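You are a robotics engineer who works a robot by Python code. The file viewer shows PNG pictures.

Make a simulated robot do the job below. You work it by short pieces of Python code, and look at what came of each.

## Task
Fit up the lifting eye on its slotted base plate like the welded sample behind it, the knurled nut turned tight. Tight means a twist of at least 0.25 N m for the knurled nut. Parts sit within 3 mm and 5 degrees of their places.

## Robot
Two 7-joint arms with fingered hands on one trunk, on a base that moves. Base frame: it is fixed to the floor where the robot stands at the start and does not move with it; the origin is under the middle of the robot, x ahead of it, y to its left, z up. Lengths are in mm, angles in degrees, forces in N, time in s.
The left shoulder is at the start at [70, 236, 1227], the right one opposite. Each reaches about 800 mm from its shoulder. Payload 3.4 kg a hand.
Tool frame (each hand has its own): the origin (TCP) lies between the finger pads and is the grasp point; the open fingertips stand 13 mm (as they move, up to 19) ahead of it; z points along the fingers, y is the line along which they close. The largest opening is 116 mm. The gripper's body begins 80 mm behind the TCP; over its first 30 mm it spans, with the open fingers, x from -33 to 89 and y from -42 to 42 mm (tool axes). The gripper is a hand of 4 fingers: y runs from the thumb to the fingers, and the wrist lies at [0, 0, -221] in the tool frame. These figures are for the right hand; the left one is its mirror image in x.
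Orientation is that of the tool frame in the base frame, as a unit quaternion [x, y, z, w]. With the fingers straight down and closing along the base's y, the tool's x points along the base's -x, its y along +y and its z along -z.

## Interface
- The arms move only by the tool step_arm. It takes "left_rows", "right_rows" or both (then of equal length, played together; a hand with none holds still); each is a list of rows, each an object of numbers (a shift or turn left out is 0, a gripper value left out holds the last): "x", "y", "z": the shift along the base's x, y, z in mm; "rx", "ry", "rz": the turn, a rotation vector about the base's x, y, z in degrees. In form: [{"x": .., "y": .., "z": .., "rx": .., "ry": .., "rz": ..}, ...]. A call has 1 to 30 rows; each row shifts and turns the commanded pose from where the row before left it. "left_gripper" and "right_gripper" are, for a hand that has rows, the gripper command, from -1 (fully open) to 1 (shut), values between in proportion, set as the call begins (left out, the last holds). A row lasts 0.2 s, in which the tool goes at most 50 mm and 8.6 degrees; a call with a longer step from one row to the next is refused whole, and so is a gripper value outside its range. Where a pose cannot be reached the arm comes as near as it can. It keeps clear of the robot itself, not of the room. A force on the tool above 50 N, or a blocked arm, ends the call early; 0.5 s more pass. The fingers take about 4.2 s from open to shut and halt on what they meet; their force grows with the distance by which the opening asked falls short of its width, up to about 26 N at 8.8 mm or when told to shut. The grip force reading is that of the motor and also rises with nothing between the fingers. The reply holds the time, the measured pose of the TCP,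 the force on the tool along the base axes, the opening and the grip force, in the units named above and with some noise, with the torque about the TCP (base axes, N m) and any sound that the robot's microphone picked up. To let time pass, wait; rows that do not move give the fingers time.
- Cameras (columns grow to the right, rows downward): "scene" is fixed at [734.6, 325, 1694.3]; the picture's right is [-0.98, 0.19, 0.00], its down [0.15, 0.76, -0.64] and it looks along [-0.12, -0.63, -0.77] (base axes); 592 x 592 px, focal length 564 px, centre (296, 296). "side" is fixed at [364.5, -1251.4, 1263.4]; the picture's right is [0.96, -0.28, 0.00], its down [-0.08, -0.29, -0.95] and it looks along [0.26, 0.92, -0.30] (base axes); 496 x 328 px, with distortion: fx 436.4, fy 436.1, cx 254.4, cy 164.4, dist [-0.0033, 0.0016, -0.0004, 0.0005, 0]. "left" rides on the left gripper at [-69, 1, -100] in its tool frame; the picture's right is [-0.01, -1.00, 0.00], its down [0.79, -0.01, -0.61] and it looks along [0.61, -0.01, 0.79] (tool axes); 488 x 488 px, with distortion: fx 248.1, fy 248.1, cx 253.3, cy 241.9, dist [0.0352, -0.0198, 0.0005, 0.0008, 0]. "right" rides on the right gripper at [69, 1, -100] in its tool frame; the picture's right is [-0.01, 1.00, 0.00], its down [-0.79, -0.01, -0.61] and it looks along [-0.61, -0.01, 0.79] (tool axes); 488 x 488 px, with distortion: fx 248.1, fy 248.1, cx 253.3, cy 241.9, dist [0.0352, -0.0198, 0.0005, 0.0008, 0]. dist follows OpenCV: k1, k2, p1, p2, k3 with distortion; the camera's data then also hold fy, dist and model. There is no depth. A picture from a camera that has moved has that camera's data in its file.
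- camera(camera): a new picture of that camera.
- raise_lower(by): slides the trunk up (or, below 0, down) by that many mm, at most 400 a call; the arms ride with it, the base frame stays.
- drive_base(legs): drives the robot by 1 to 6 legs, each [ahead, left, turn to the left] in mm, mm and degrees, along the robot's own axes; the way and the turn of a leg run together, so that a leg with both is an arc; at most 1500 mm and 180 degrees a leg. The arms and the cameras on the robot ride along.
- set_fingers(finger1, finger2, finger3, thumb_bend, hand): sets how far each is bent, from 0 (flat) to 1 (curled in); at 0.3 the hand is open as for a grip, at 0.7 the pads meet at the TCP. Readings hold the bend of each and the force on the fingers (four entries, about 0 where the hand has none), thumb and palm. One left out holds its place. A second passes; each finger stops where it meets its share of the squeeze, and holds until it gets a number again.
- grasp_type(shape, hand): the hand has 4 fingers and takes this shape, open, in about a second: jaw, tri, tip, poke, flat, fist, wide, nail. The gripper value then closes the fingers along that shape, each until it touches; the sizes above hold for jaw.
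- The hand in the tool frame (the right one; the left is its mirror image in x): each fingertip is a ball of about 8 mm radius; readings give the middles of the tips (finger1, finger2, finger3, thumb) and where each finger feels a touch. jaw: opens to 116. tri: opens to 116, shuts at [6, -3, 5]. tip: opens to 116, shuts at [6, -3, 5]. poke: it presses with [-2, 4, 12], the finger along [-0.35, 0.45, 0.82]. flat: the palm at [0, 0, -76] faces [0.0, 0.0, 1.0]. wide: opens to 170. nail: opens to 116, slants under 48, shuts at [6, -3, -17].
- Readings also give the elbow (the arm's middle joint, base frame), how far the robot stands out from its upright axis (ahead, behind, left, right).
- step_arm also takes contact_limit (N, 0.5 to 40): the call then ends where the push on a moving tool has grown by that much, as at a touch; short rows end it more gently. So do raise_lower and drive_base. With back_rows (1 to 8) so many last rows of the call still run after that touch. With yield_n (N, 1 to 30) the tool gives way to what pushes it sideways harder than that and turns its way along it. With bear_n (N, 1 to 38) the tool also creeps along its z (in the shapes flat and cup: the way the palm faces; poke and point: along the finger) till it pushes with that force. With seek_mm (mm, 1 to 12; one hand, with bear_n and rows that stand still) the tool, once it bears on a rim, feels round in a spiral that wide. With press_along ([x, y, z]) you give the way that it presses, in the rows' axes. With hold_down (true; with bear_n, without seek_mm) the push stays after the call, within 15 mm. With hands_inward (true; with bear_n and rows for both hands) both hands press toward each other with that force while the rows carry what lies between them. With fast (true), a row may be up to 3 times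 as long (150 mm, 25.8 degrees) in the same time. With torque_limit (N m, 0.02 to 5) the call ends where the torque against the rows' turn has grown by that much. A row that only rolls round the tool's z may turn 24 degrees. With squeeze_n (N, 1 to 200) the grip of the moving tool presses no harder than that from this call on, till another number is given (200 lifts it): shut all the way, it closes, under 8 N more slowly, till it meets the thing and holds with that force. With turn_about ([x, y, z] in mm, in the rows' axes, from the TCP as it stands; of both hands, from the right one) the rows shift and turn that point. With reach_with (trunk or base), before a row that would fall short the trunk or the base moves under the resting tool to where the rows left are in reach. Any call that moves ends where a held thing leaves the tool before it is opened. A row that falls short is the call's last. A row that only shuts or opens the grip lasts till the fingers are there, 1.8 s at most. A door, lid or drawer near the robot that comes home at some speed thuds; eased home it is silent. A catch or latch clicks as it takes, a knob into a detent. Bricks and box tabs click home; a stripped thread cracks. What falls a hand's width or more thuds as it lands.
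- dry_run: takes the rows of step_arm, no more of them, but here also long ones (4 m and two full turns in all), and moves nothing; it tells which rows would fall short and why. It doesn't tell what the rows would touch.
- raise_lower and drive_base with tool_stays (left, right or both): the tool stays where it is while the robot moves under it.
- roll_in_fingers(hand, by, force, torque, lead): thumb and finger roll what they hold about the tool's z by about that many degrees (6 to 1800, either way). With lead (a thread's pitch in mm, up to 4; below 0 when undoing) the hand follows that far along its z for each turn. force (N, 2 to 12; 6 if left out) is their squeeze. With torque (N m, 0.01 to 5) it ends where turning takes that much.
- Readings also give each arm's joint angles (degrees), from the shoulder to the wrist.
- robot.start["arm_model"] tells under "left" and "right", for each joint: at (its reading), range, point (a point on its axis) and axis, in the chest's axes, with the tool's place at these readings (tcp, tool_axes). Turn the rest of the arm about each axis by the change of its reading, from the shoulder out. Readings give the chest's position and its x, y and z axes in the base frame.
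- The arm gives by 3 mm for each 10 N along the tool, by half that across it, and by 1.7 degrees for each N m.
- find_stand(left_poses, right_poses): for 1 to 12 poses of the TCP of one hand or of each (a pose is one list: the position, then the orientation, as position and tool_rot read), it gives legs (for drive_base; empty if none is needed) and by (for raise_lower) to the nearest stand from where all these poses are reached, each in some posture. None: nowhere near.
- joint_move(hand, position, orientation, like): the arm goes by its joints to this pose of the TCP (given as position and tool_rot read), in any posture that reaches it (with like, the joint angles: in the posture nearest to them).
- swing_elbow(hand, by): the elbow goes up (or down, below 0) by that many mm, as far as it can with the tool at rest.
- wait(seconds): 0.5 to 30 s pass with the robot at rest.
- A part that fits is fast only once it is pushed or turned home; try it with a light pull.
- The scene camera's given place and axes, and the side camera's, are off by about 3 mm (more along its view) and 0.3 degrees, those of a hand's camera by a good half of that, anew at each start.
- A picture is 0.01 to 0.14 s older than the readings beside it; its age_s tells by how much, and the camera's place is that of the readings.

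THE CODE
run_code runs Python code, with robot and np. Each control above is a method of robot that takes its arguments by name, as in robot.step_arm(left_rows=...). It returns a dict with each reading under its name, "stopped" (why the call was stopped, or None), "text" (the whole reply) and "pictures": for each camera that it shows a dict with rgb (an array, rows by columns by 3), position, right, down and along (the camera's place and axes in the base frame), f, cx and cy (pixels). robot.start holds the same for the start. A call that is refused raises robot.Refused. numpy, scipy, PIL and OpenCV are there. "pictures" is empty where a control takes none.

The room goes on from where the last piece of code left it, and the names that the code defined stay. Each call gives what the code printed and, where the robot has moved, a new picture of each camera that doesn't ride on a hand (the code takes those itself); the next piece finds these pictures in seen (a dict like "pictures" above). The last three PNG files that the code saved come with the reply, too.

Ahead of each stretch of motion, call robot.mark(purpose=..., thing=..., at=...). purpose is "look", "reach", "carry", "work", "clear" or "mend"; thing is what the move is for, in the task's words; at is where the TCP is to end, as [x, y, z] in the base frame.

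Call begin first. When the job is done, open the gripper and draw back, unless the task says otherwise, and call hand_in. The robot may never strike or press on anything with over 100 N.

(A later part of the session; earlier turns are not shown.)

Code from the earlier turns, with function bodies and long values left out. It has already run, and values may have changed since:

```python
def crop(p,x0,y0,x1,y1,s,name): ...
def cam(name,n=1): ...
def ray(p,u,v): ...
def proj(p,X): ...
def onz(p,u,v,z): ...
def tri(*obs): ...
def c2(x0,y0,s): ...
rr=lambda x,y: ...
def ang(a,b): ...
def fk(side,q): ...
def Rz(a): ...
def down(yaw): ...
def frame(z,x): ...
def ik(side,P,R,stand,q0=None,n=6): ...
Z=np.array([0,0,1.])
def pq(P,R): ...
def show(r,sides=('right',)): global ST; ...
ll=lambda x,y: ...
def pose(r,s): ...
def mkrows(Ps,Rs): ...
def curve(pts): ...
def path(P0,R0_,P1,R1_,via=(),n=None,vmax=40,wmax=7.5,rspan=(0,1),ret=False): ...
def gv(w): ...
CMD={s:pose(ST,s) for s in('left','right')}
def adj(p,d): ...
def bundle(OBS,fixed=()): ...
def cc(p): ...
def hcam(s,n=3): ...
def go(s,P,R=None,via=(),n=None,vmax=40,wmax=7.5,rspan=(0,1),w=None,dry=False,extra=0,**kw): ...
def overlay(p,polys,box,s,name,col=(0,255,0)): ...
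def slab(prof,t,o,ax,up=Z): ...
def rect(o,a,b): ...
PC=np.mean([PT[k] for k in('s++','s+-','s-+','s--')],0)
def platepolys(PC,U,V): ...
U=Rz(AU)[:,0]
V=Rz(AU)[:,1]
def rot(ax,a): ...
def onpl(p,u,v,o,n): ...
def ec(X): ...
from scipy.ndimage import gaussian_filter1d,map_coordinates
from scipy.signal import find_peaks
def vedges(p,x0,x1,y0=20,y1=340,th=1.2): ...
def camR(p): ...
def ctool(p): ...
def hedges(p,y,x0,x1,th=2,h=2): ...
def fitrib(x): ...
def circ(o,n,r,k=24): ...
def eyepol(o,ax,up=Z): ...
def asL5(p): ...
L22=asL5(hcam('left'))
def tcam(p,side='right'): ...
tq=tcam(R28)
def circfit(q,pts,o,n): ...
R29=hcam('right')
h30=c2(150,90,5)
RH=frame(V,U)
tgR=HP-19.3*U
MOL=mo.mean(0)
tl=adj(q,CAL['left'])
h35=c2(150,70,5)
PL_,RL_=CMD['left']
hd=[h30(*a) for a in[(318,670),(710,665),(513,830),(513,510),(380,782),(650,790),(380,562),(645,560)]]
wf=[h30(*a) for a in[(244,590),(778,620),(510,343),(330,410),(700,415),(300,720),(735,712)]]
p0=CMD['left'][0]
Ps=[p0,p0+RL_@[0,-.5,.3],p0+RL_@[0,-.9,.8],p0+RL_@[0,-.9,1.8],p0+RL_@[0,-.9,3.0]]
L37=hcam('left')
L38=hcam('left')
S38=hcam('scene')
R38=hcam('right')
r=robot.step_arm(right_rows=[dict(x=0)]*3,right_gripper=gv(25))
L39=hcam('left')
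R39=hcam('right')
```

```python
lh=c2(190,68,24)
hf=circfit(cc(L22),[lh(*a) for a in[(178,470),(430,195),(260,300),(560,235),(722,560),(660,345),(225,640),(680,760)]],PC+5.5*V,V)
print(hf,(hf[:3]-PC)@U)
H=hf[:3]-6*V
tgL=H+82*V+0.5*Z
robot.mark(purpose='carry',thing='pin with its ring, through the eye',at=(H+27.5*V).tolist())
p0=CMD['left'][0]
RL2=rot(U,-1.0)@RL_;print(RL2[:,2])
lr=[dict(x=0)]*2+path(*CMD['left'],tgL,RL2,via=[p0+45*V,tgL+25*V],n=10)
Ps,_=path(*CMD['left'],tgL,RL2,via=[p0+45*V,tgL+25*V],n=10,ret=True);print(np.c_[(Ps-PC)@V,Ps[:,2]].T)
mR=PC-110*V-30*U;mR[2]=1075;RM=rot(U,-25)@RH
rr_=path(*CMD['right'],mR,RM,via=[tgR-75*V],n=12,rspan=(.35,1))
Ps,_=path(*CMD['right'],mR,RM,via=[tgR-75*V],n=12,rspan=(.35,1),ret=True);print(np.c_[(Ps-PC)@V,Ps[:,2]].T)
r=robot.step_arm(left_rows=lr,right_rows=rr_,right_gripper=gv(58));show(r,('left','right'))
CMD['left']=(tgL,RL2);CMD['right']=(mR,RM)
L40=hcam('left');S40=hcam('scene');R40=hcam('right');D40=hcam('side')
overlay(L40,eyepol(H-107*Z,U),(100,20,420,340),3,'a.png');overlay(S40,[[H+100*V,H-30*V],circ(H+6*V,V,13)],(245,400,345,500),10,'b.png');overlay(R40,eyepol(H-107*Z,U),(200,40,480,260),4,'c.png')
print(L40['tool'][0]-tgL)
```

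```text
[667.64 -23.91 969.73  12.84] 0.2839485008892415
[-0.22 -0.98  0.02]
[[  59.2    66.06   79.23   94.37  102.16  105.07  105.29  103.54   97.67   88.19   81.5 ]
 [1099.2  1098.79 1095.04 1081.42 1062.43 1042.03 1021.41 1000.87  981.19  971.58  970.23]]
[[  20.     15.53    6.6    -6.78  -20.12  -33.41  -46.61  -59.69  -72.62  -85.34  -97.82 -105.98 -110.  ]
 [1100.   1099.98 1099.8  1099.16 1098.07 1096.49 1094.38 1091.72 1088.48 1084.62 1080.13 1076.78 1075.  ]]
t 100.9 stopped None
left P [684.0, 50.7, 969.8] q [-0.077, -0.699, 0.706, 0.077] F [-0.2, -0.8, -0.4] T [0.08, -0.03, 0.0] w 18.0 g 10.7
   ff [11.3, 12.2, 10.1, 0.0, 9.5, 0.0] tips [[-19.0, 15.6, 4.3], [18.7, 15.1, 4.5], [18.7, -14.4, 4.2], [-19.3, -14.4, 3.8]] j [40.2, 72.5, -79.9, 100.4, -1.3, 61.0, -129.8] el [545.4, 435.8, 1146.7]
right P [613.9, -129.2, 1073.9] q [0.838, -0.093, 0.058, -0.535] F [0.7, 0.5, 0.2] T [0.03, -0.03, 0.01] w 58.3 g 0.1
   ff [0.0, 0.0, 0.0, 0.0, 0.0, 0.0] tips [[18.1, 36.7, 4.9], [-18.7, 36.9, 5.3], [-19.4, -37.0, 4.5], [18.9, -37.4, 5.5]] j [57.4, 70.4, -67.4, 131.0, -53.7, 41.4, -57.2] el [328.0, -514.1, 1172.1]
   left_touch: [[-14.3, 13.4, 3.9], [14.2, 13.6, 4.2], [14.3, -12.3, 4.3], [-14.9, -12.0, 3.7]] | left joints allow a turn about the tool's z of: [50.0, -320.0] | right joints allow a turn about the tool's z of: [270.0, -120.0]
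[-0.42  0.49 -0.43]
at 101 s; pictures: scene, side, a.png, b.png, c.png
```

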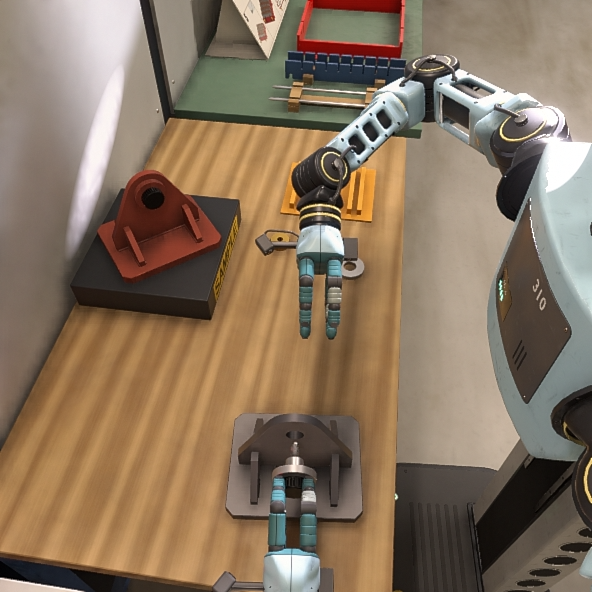

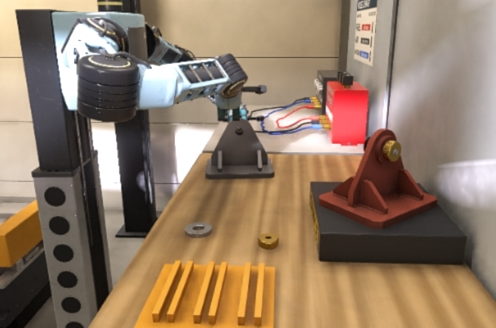

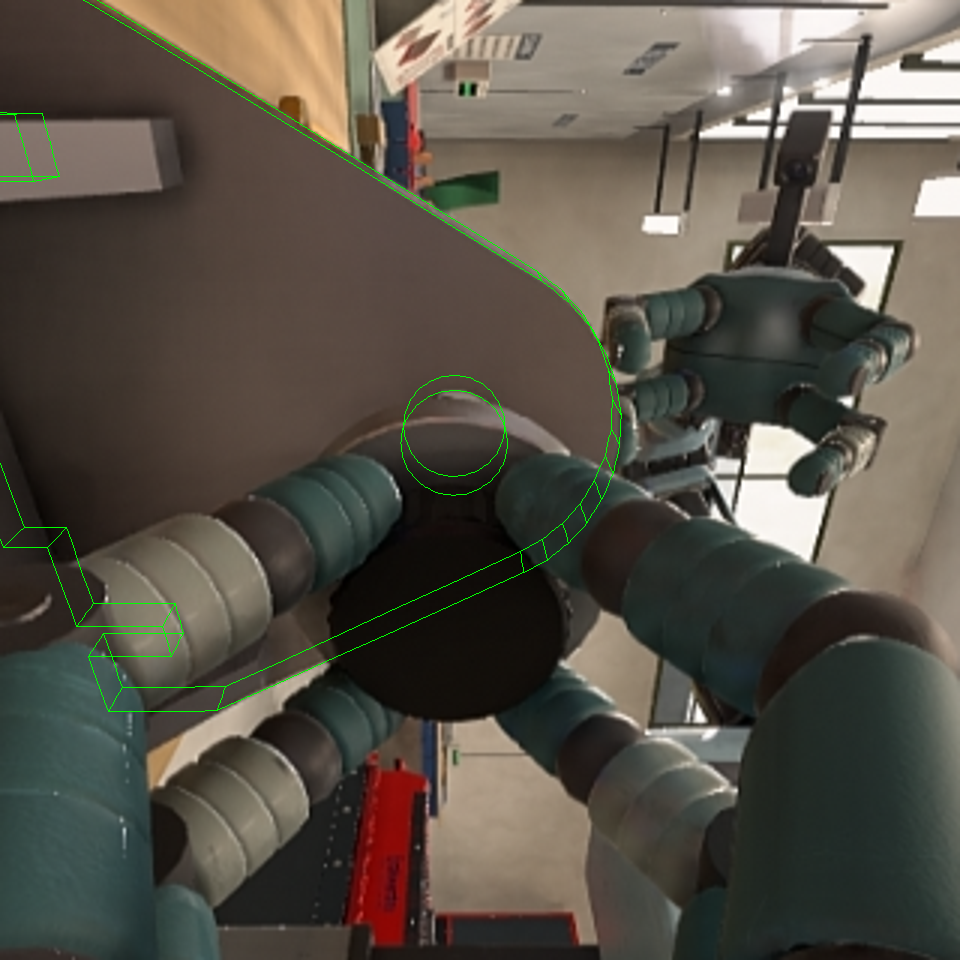

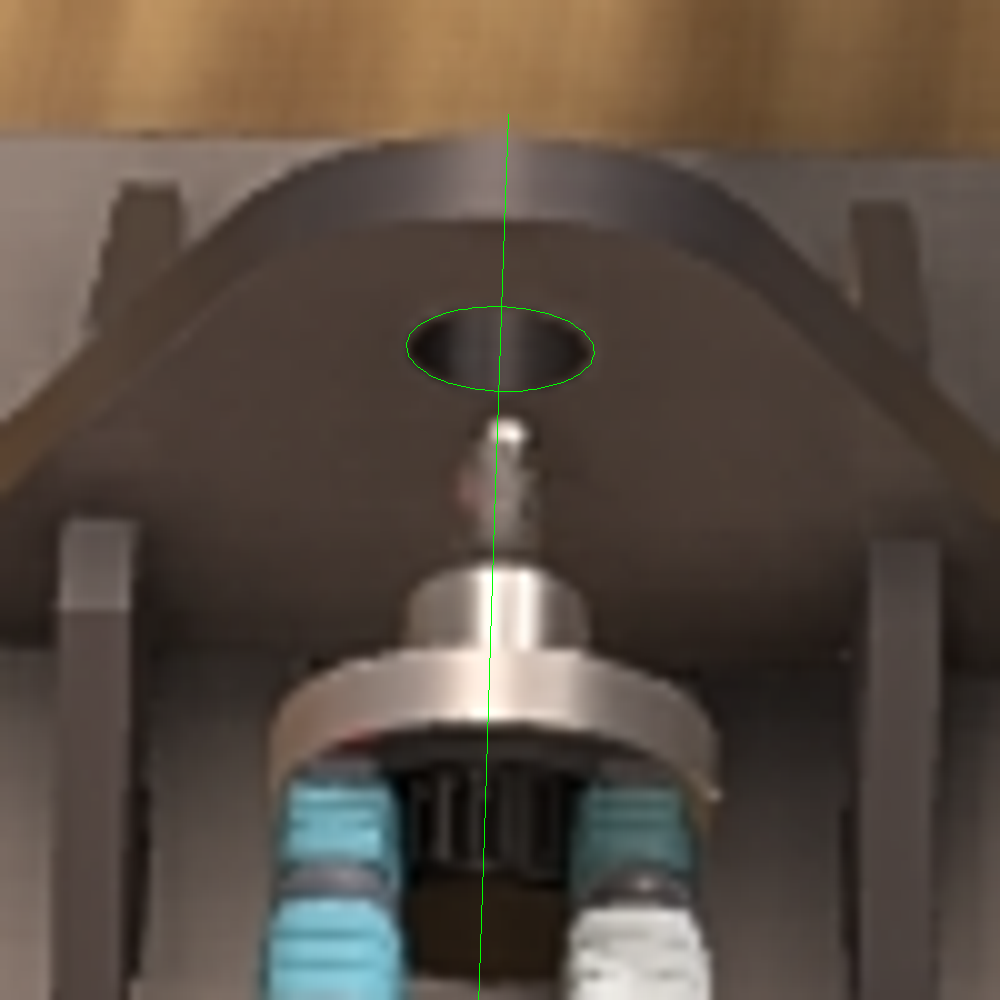

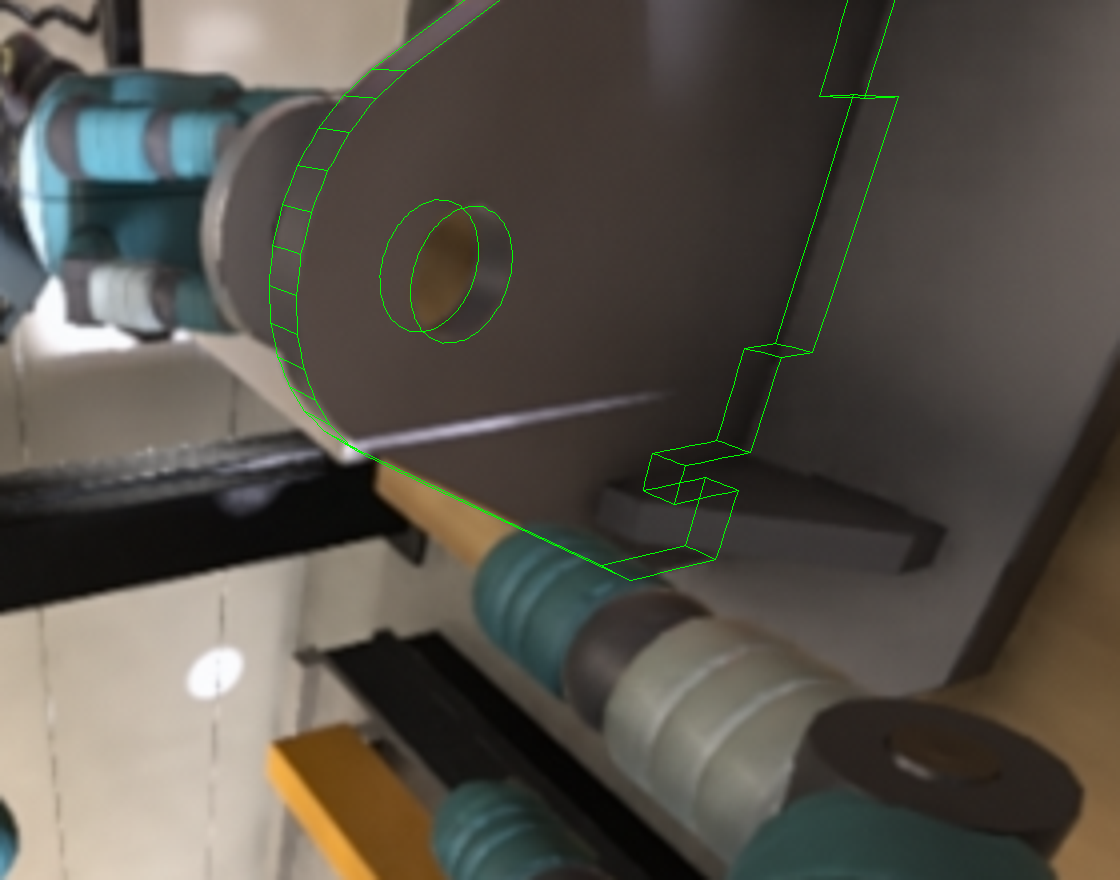

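```python
p0=CMD['left'][0];d=0.7*U+0.3*Z
Ps=[p0]+[p0+d-s*V for s in(4,9,14,19,24,28,31,34,37,41,45,48,51,53,54.3)]
r=robot.step_arm(left_rows=mkrows(Ps,[RL2]*len(Ps)),contact_limit=3.5);show(r,('left',))
CMD['left']=(Ps[-1],RL2) if not r['stopped'] else (pose(r,'left')[0],RL2)
L41=hcam('left');S41=hcam('scene');R41=hcam('right')
B=np.stack([U,V,Z],1);print((L41['tool'][0]-H)@B)
overlay(L41,eyepol(H-107*Z,U),(100,20,420,340),3,'a.png');crop(S41,255,400,335,480,12,'b.png');crop(R41,250,50,390,170,8,'c.png')
```

```text
t 103.8 stopped stopped in row 12 (left hand): the force on the tool changed by as much as was asked; the commanded pose now lies on the row's line, as far along as the tool got
left P [678.0, 13.9, 970.8] q [-0.078, -0.699, 0.706, 0.078] F [-0.9, 0.0, -0.3] T [0.04, -0.04, -0.06] w 17.7 g 11.1
   ff [12.3, 11.8, 12.1, 0.1, 9.5, 0.1] tips [[-19.2, 14.9, 4.2], [18.7, 15.1, 4.5], [18.7, -14.4, 4.2], [-19.3, -14.4, 3.8]] j [40.0, 68.6, -79.2, 102.9, -2.6, 54.8, -128.7] el [557.1, 423.6, 1131.0]
   left_touch: [[-13.7, 11.4, 4.6], [13.8, 11.3, 4.2], [14.6, -11.9, 3.9], [-14.1, -11.4, 3.7]] | left joints allow a turn about the tool's z of: [50.0, -320.0] | stopped in row 12 (left hand): the force on the tool changed by as much as was asked; the commanded pose now lies on the row's line, as far along as the tool got
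[ 1.75 45.17  1.07]
at 104 s; pictures: scene, side, a.png, b.png, c.png
```

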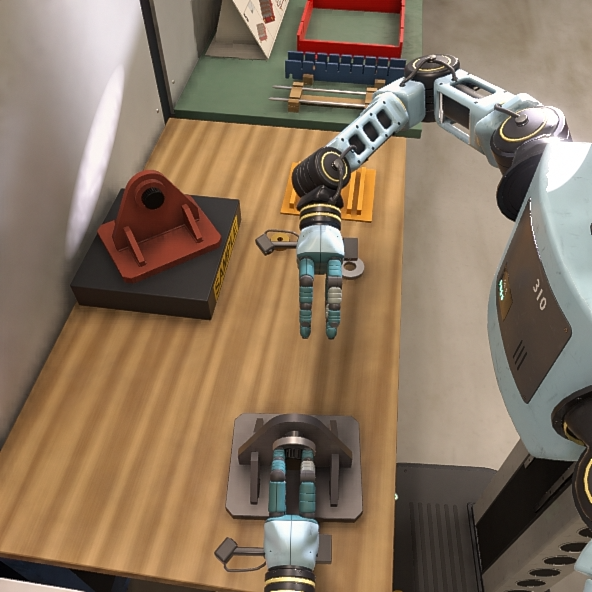

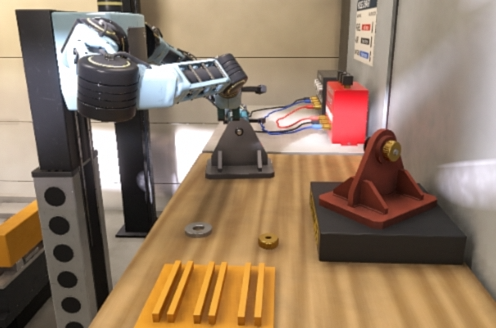

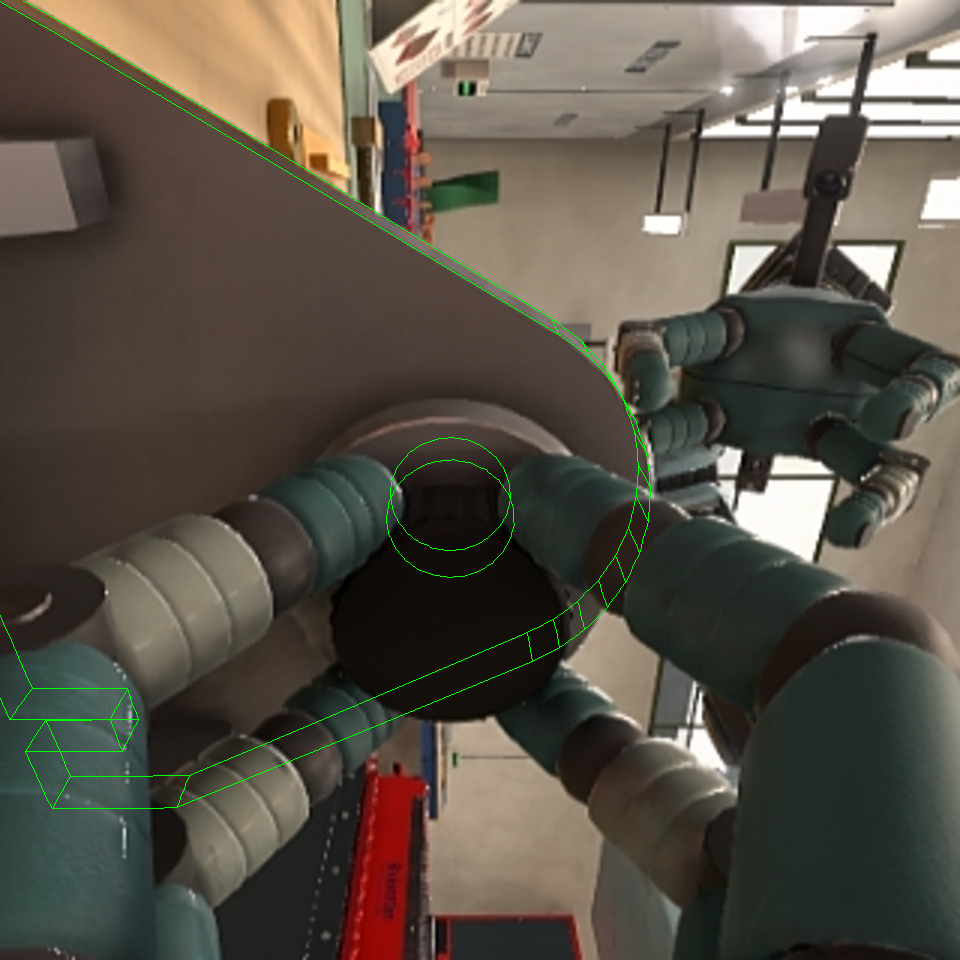

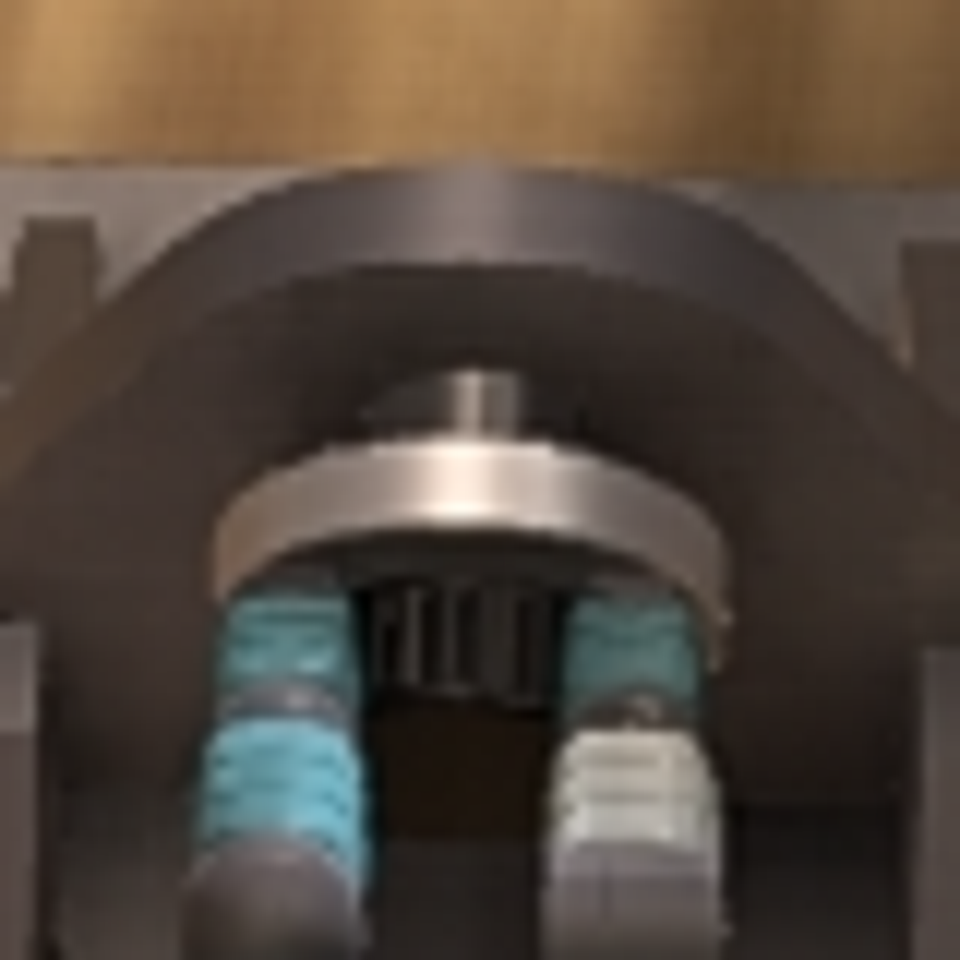

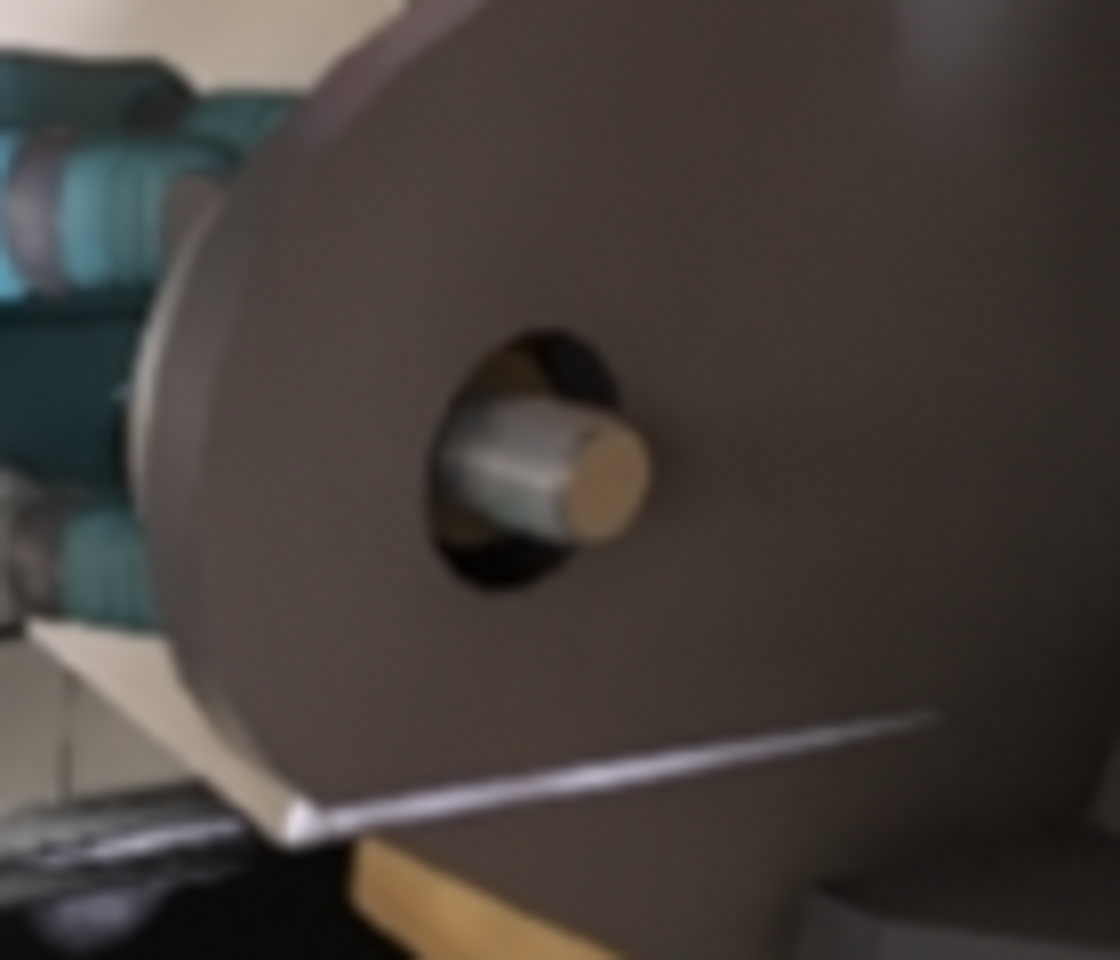

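```python
r41=c2(250,50,8);s41=c2(255,400,12)
q=cc(R41)
hb=circfit(q,[r41(*a) for a in[(548,330),(485,358),(440,430),(427,500),(445,565),(497,592),(560,562),(600,355),(620,400)]],H-6*V,V);print('hole back',(hb[:3]-H)@B,hb[3])
for v in(-18,-20,-22):
    c=circfit(q,[r41(*a) for a in[(560,495),(650,465),(618,420),(590,541)]],H+v*V,V);print('tip',(c[:3]-hb[:3])@B,c[3])
D41=hcam('side',8);overlay(D41,[circ(H-6*V,V,13),circ(H-20*V,V,6)],(228,120,252,144),36,'a.png')
overlay(S41,[circ(H+6*V,V,13),circ(H+23.7*V,V,28.9),circ(H+31.7*V,V,28.9),circ(H+6*V,V,40.3)],(255,400,335,480),12,'b.png')
overlay(R41,[circ(H-6*V,V,13),circ(H+23.7*V,V,28.9),circ(H+31.7*V,V,28.9),circ(H+6*V,V,40.3),circ(H-20*V,V,5)],(250,50,390,170),8,'c.png')
print((pose(r,'left')[0]-H)@B,(L41['position']-RL2@MOL-H)@B)
```

```text
hole back [ 0.75 -6.    0.21] 12.285654989242659
tip [  0.11 -12.    -1.25] 5.515086708378559
tip [  0.54 -14.     0.38] 5.45503869867333
tip [  0.98 -16.     2.01] 5.3949906889681944
[ 1.75 45.17  1.07] [ 0.28 44.59  2.11]
at 104 s; pictures: a.png, b.png, c.png
```

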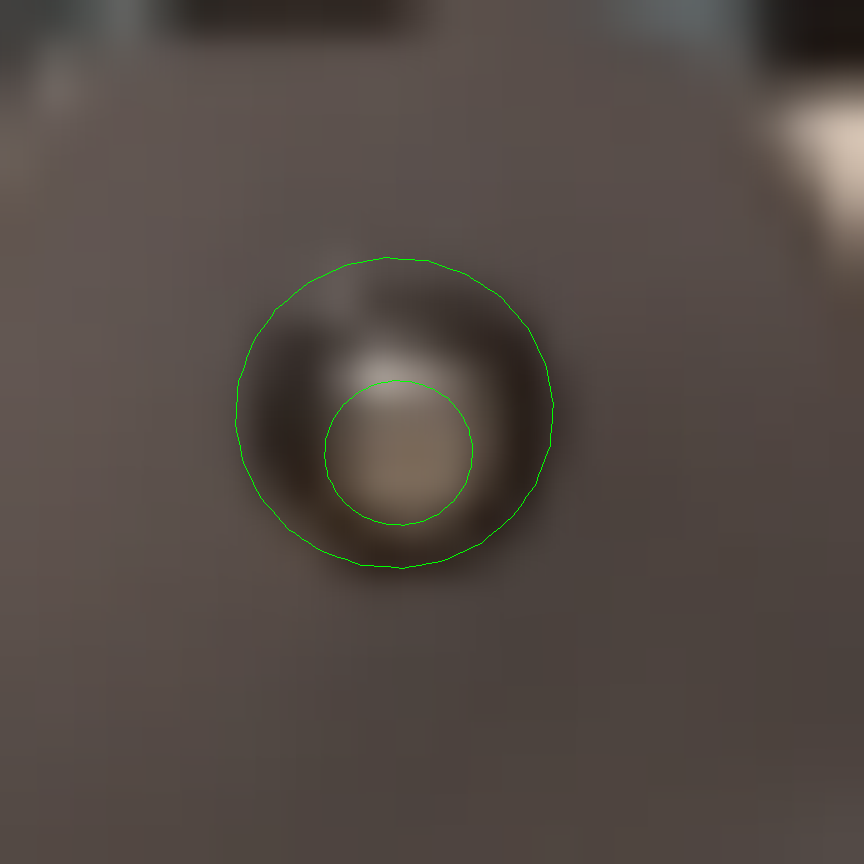

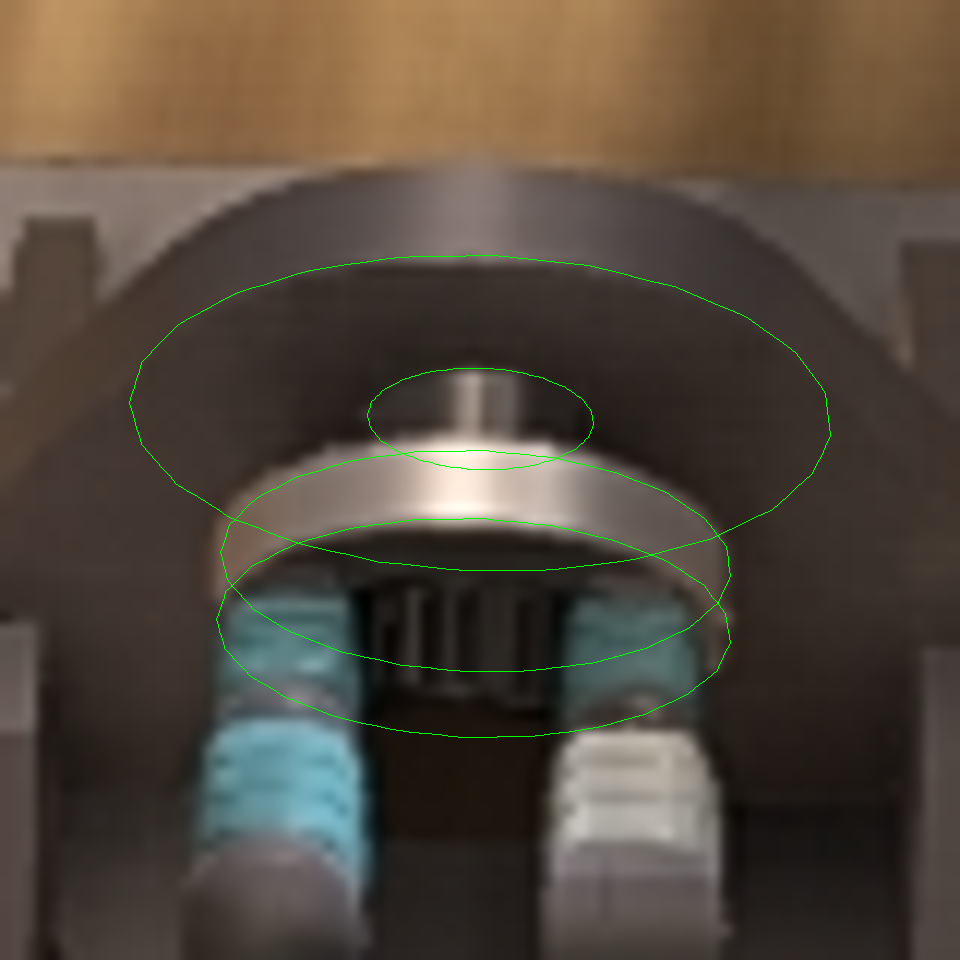

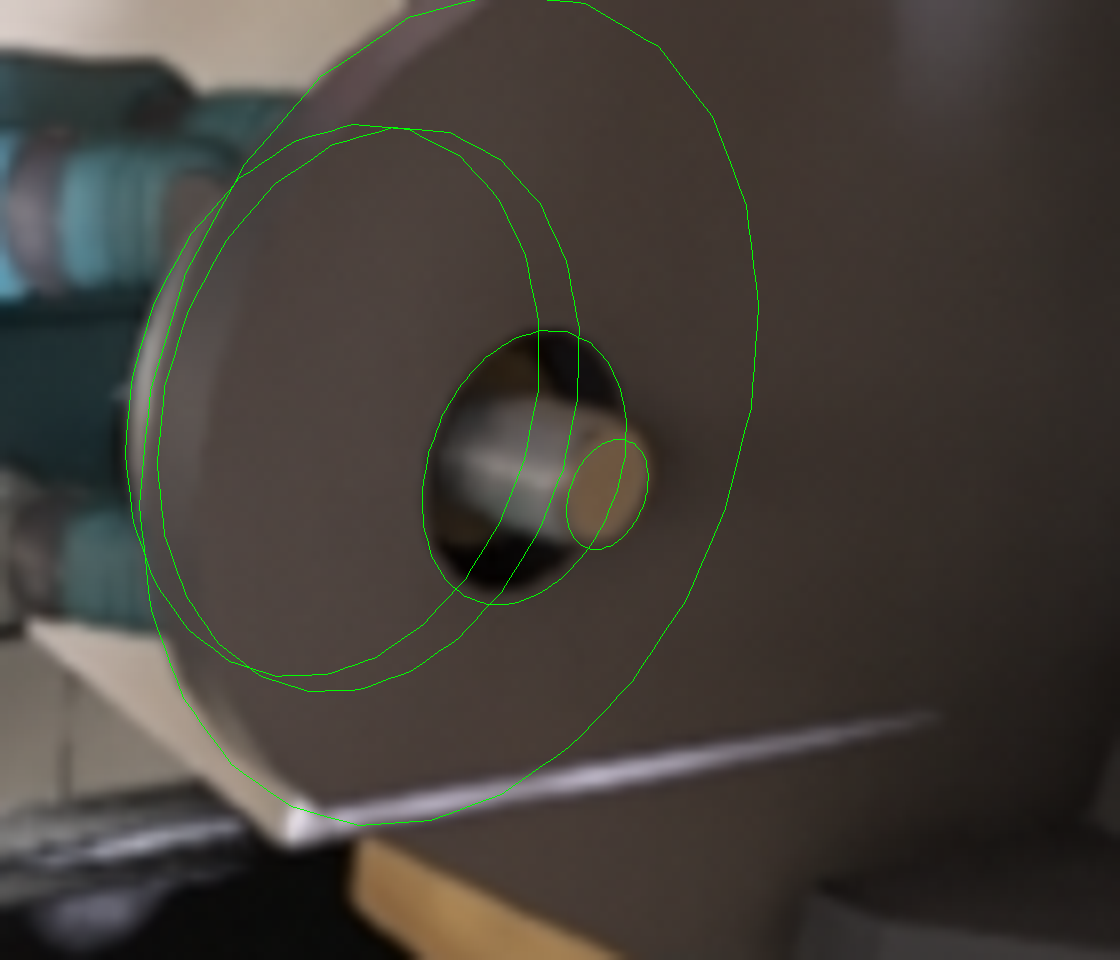

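```python
p0=H+45*V+0.8*U+1.2*Z;d=-0.7*U-1.0*Z
Ps=[p0]+[p0+d-s*V for s in(0,1.5,3.5,6.5,9.5,12.5,14.5,16,17.3)]
r=robot.step_arm(left_rows=mkrows(Ps,[RL2]*len(Ps)),contact_limit=5);show(r,('left',))
CMD['left']=(Ps[-1],RL2) if not r['stopped'] else (pose(r,'left')[0],RL2)
L42=hcam('left');S42=hcam('scene');R42=hcam('right')
print((L42['tool'][0]-H)@B,(L42['position']-RL2@MOL-H)@B)
crop(L42,150,90,370,310,5,'a.png');crop(S42,255,400,335,480,12,'b.png');crop(R42,250,50,390,170,8,'c.png')
```

```text
t 106.3 stopped None
left P [672.8, -2.7, 971.0] q [-0.077, -0.698, 0.708, 0.077] F [1.1, 2.0, 2.4] T [-0.05, 0.05, -0.03] w 18.2 g 11.2
   ff [11.2, 11.0, 13.2, 0.1, 12.0, 0.0] tips [[-19.2, 14.9, 4.2], [18.7, 15.1, 4.5], [18.7, -14.4, 4.2], [-19.3, -16.0, 3.6]] j [39.7, 66.5, -79.0, 103.7, -3.0, 52.1, -128.6] el [555.4, 418.4, 1127.8]
   left_touch: [[-14.0, 11.8, 4.2], [13.7, 12.7, 4.2], [14.1, -12.7, 3.7], [-13.6, -13.0, 4.2]] | left joints allow a turn about the tool's z of: [80.0, -330.0]
[ 0.35 27.83  1.27] [-0.42 27.72  0.71]
at 106 s; pictures: scene, side, a.png, b.png, c.png
```

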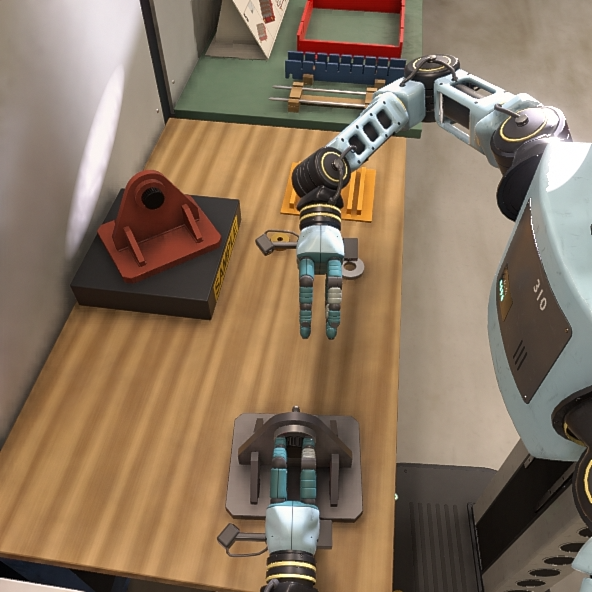

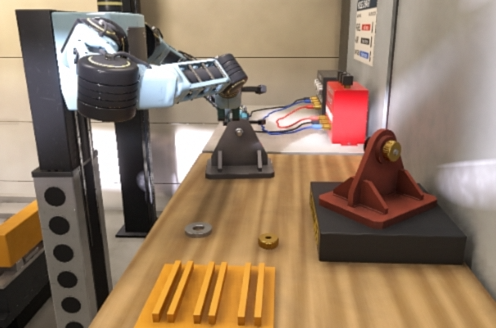

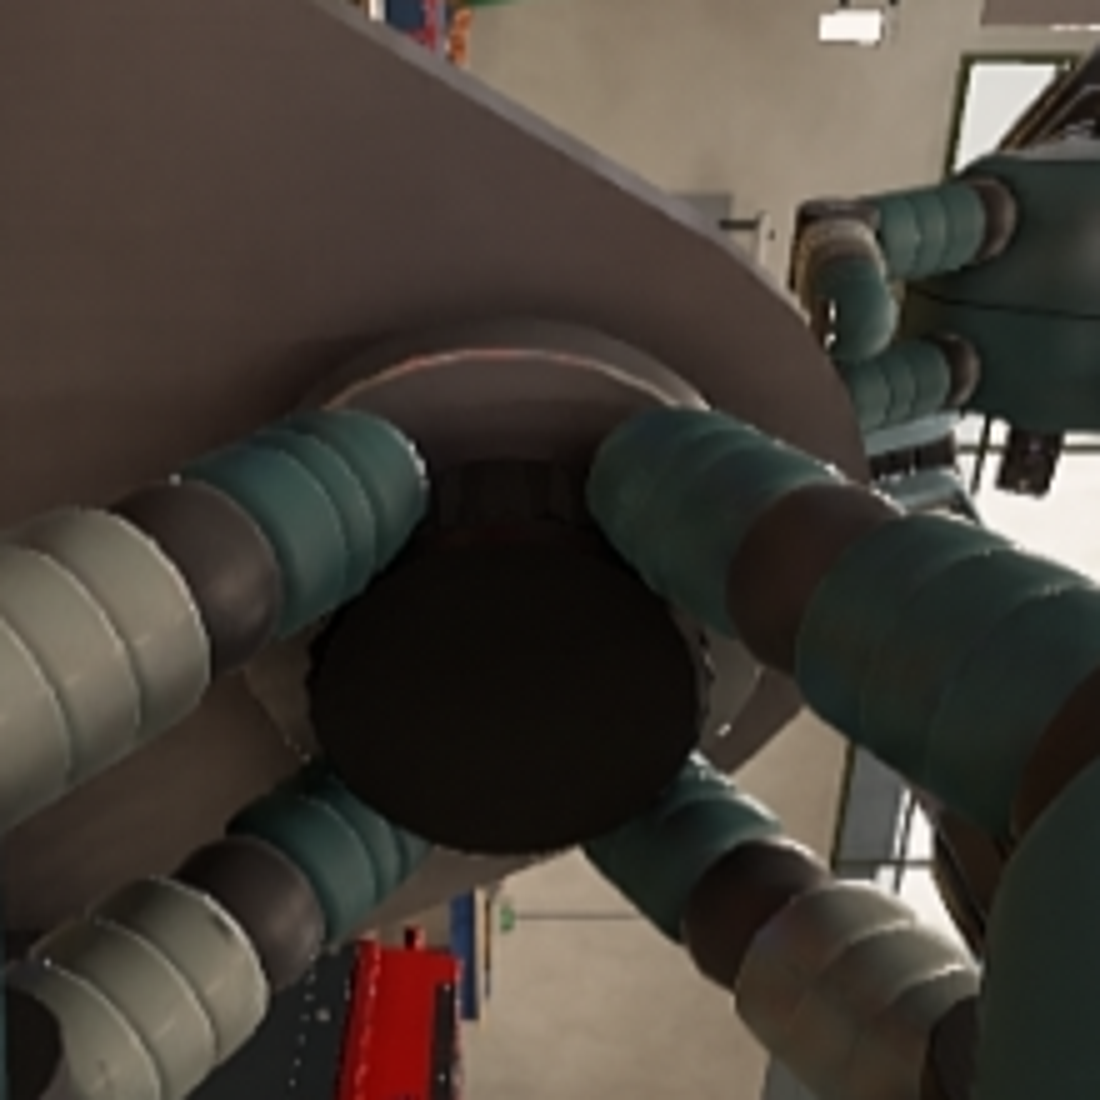

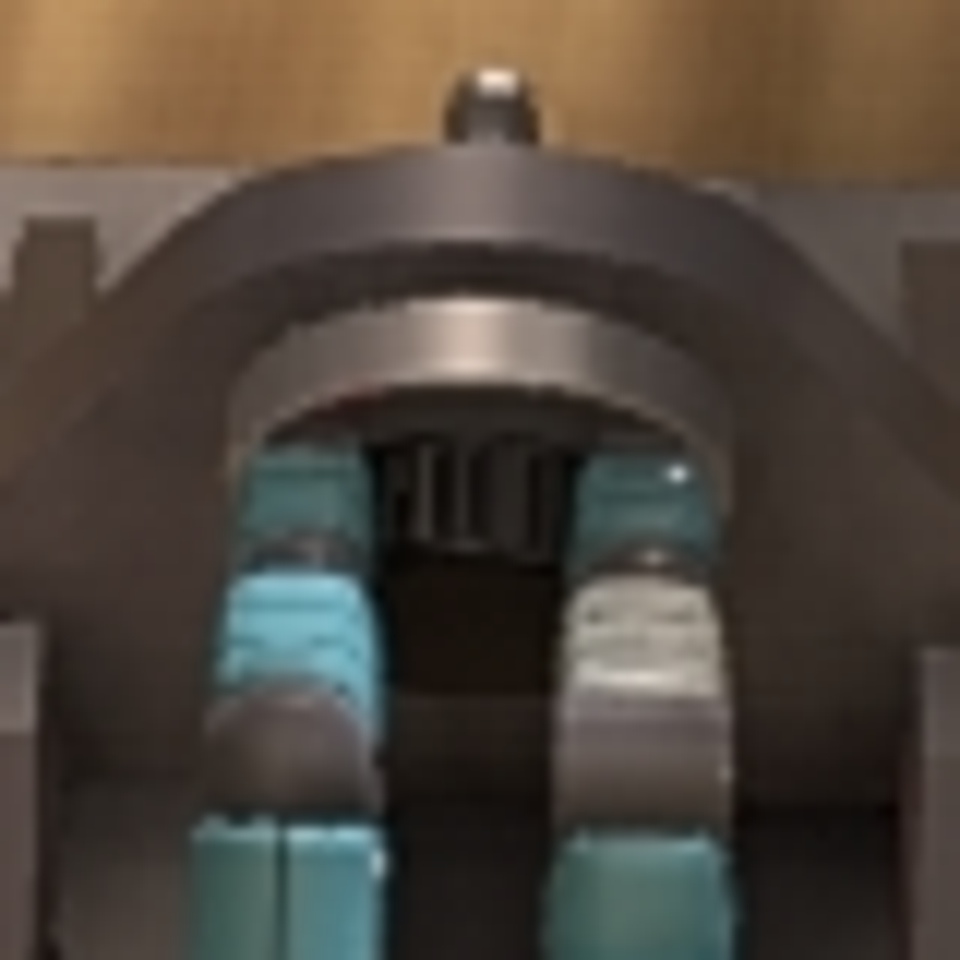

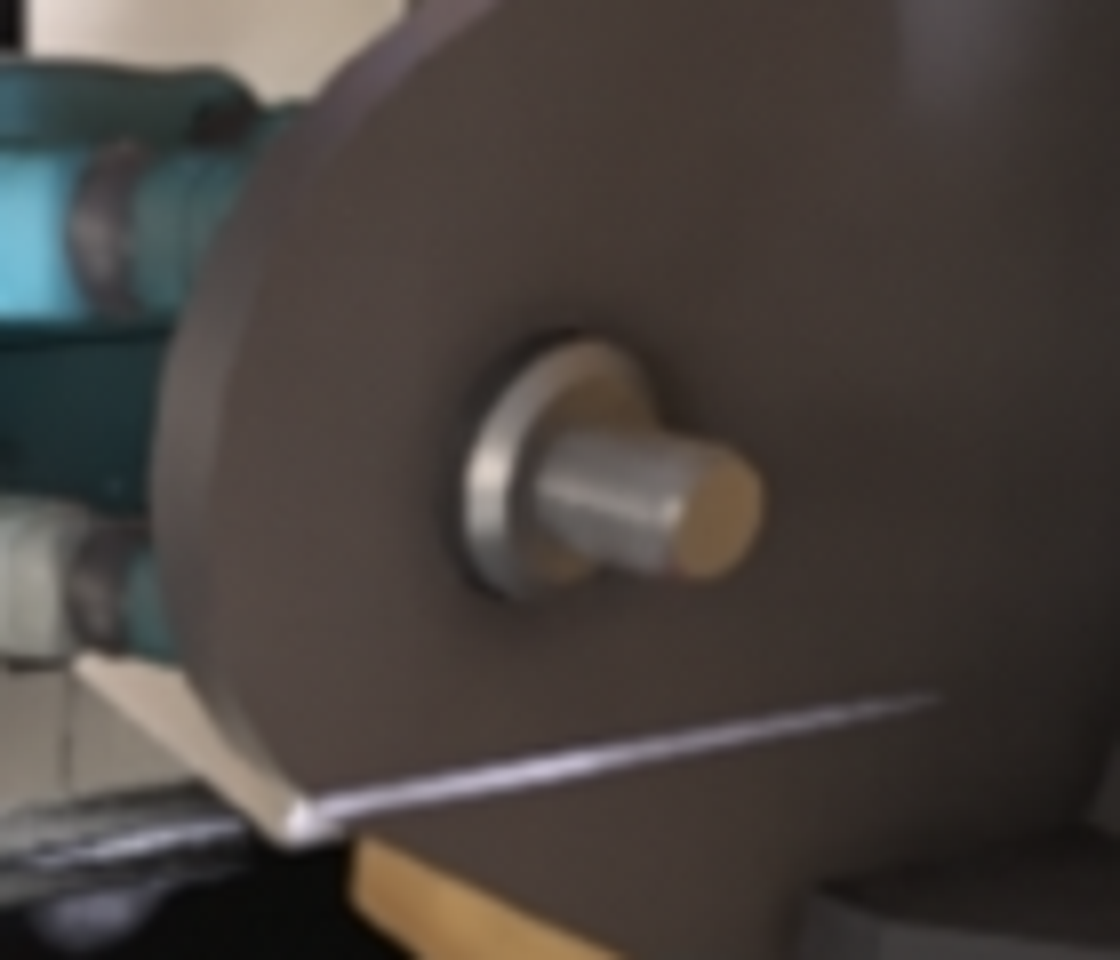

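```python
for z in(5.5,12.5,13.5,14.5,15.5):print('rim',z,(proj(tq,[-1.2+28.86,0,z])[0]+.5-[150,140])*5)
print(vedges(R29,254,261,155,175,3),[(y+.5-140)*5 for y in vedges(R29,254,261,155,175,3)])
S42=hcam('scene',10);R42=hcam('right',6);L42=hcam('left',6)
def prof(p,A,Bp,n=200,w=None):
    X=np.linspace(A,Bp,n);uv=proj(cc(p),X);return np.stack([map_coordinates(p['rgb'][:,:,c].astype(float),[uv[:,1],uv[:,0]],order=3) for c in range(3)],1).mean(1)
for nm,rad in(('eye',40.3),('ring',28.0),('head',18.6),('thread',5.2)):
    vs=np.linspace(-45,45,361);g=np.mean([prof(S42,H+rad*Z-45*V+u*U,H+rad*Z+45*V+u*U,361) for u in(-2,-1,0,1,2)],0);d=np.gradient(np.log(g+5));pk,_=find_peaks(abs(d),height=.02)
    print(nm,[(float(vs[i]),round(float(d[i]),2)) for i in pk])
def gam(p,g=.5): return (255*(p['rgb']/255.)**g).astype(np.uint8)
crop(gam(S42),265,400,325,460,16,'a.png');crop(gam(L42),205,140,300,215,11,'b.png');crop(gam(R42,.7),295,80,355,135,16,'c.png')
for z in(11,13,15):print(z,(proj(tl,[-28.86,.5,z])[0]+.5-[205,140])*11,(proj(tl,[-19.3,.5,z])[0]+.5-[205,140])*11)
```

```text
rim 5.5 [536.52 140.11]
rim 12.5 [535.79 112.41]
rim 13.5 [535.7  108.67]
rim 14.5 [535.6  104.97]
rim 15.5 [535.5  101.32]
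[160.95, 168.88] [107.24999999999994, 146.89999999999998]
eye [(-17.0, 0.06), (-14.0, -0.11), (-11.75, 0.03), (-8.0, 0.05), (2.25, 0.03), (4.75, -0.16), (8.5, -0.04), (10.75, 0.23), (13.25, -0.03), (21.75, -0.22), (23.5, 0.04), (28.25, -0.03), (37.75, -0.02), (39.25, 0.09), (41.25, -0.22), (42.75, 0.09)]
ring [(-23.75, 0.07), (-20.5, -0.11), (-18.25, 0.03), (-14.75, 0.05), (-4.0, 0.03), (-1.75, -0.16), (2.25, -0.04), (4.5, 0.23), (7.0, -0.03), (15.75, -0.21), (17.5, 0.04), (22.0, -0.03), (32.0, -0.02), (33.5, 0.09), (35.5, -0.21), (37.0, 0.08)]
head [(-28.75, 0.07), (-25.75, -0.11), (-23.5, 0.03), (-20.0, 0.05), (-9.0, 0.03), (-6.5, -0.15), (-2.5, -0.04), (-0.25, 0.23), (2.25, -0.03), (11.25, -0.21), (13.0, 0.03), (17.25, -0.02), (29.0, 0.08), (31.25, -0.21), (32.75, 0.08)]
thread [(-36.25, 0.07), (-33.0, -0.11), (-30.75, 0.03), (-27.25, 0.04), (-16.0, 0.03), (-13.5, -0.15), (-9.25, -0.04), (-7.0, 0.23), (-4.5, -0.03), (4.5, -0.21), (6.25, 0.03), (10.5, -0.02), (22.75, 0.08), (25.0, -0.2), (26.5, 0.08), (39.75, -0.03), (41.5, 0.09), (43.25, -0.02)]
11 [521.81 226.32] [521.03 448.15]
13 [522.   209.52] [521.23 429.28]
15 [522.2  193.17] [521.42 410.9 ]
at 106 s; pictures: a.png, b.png, c.png
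```

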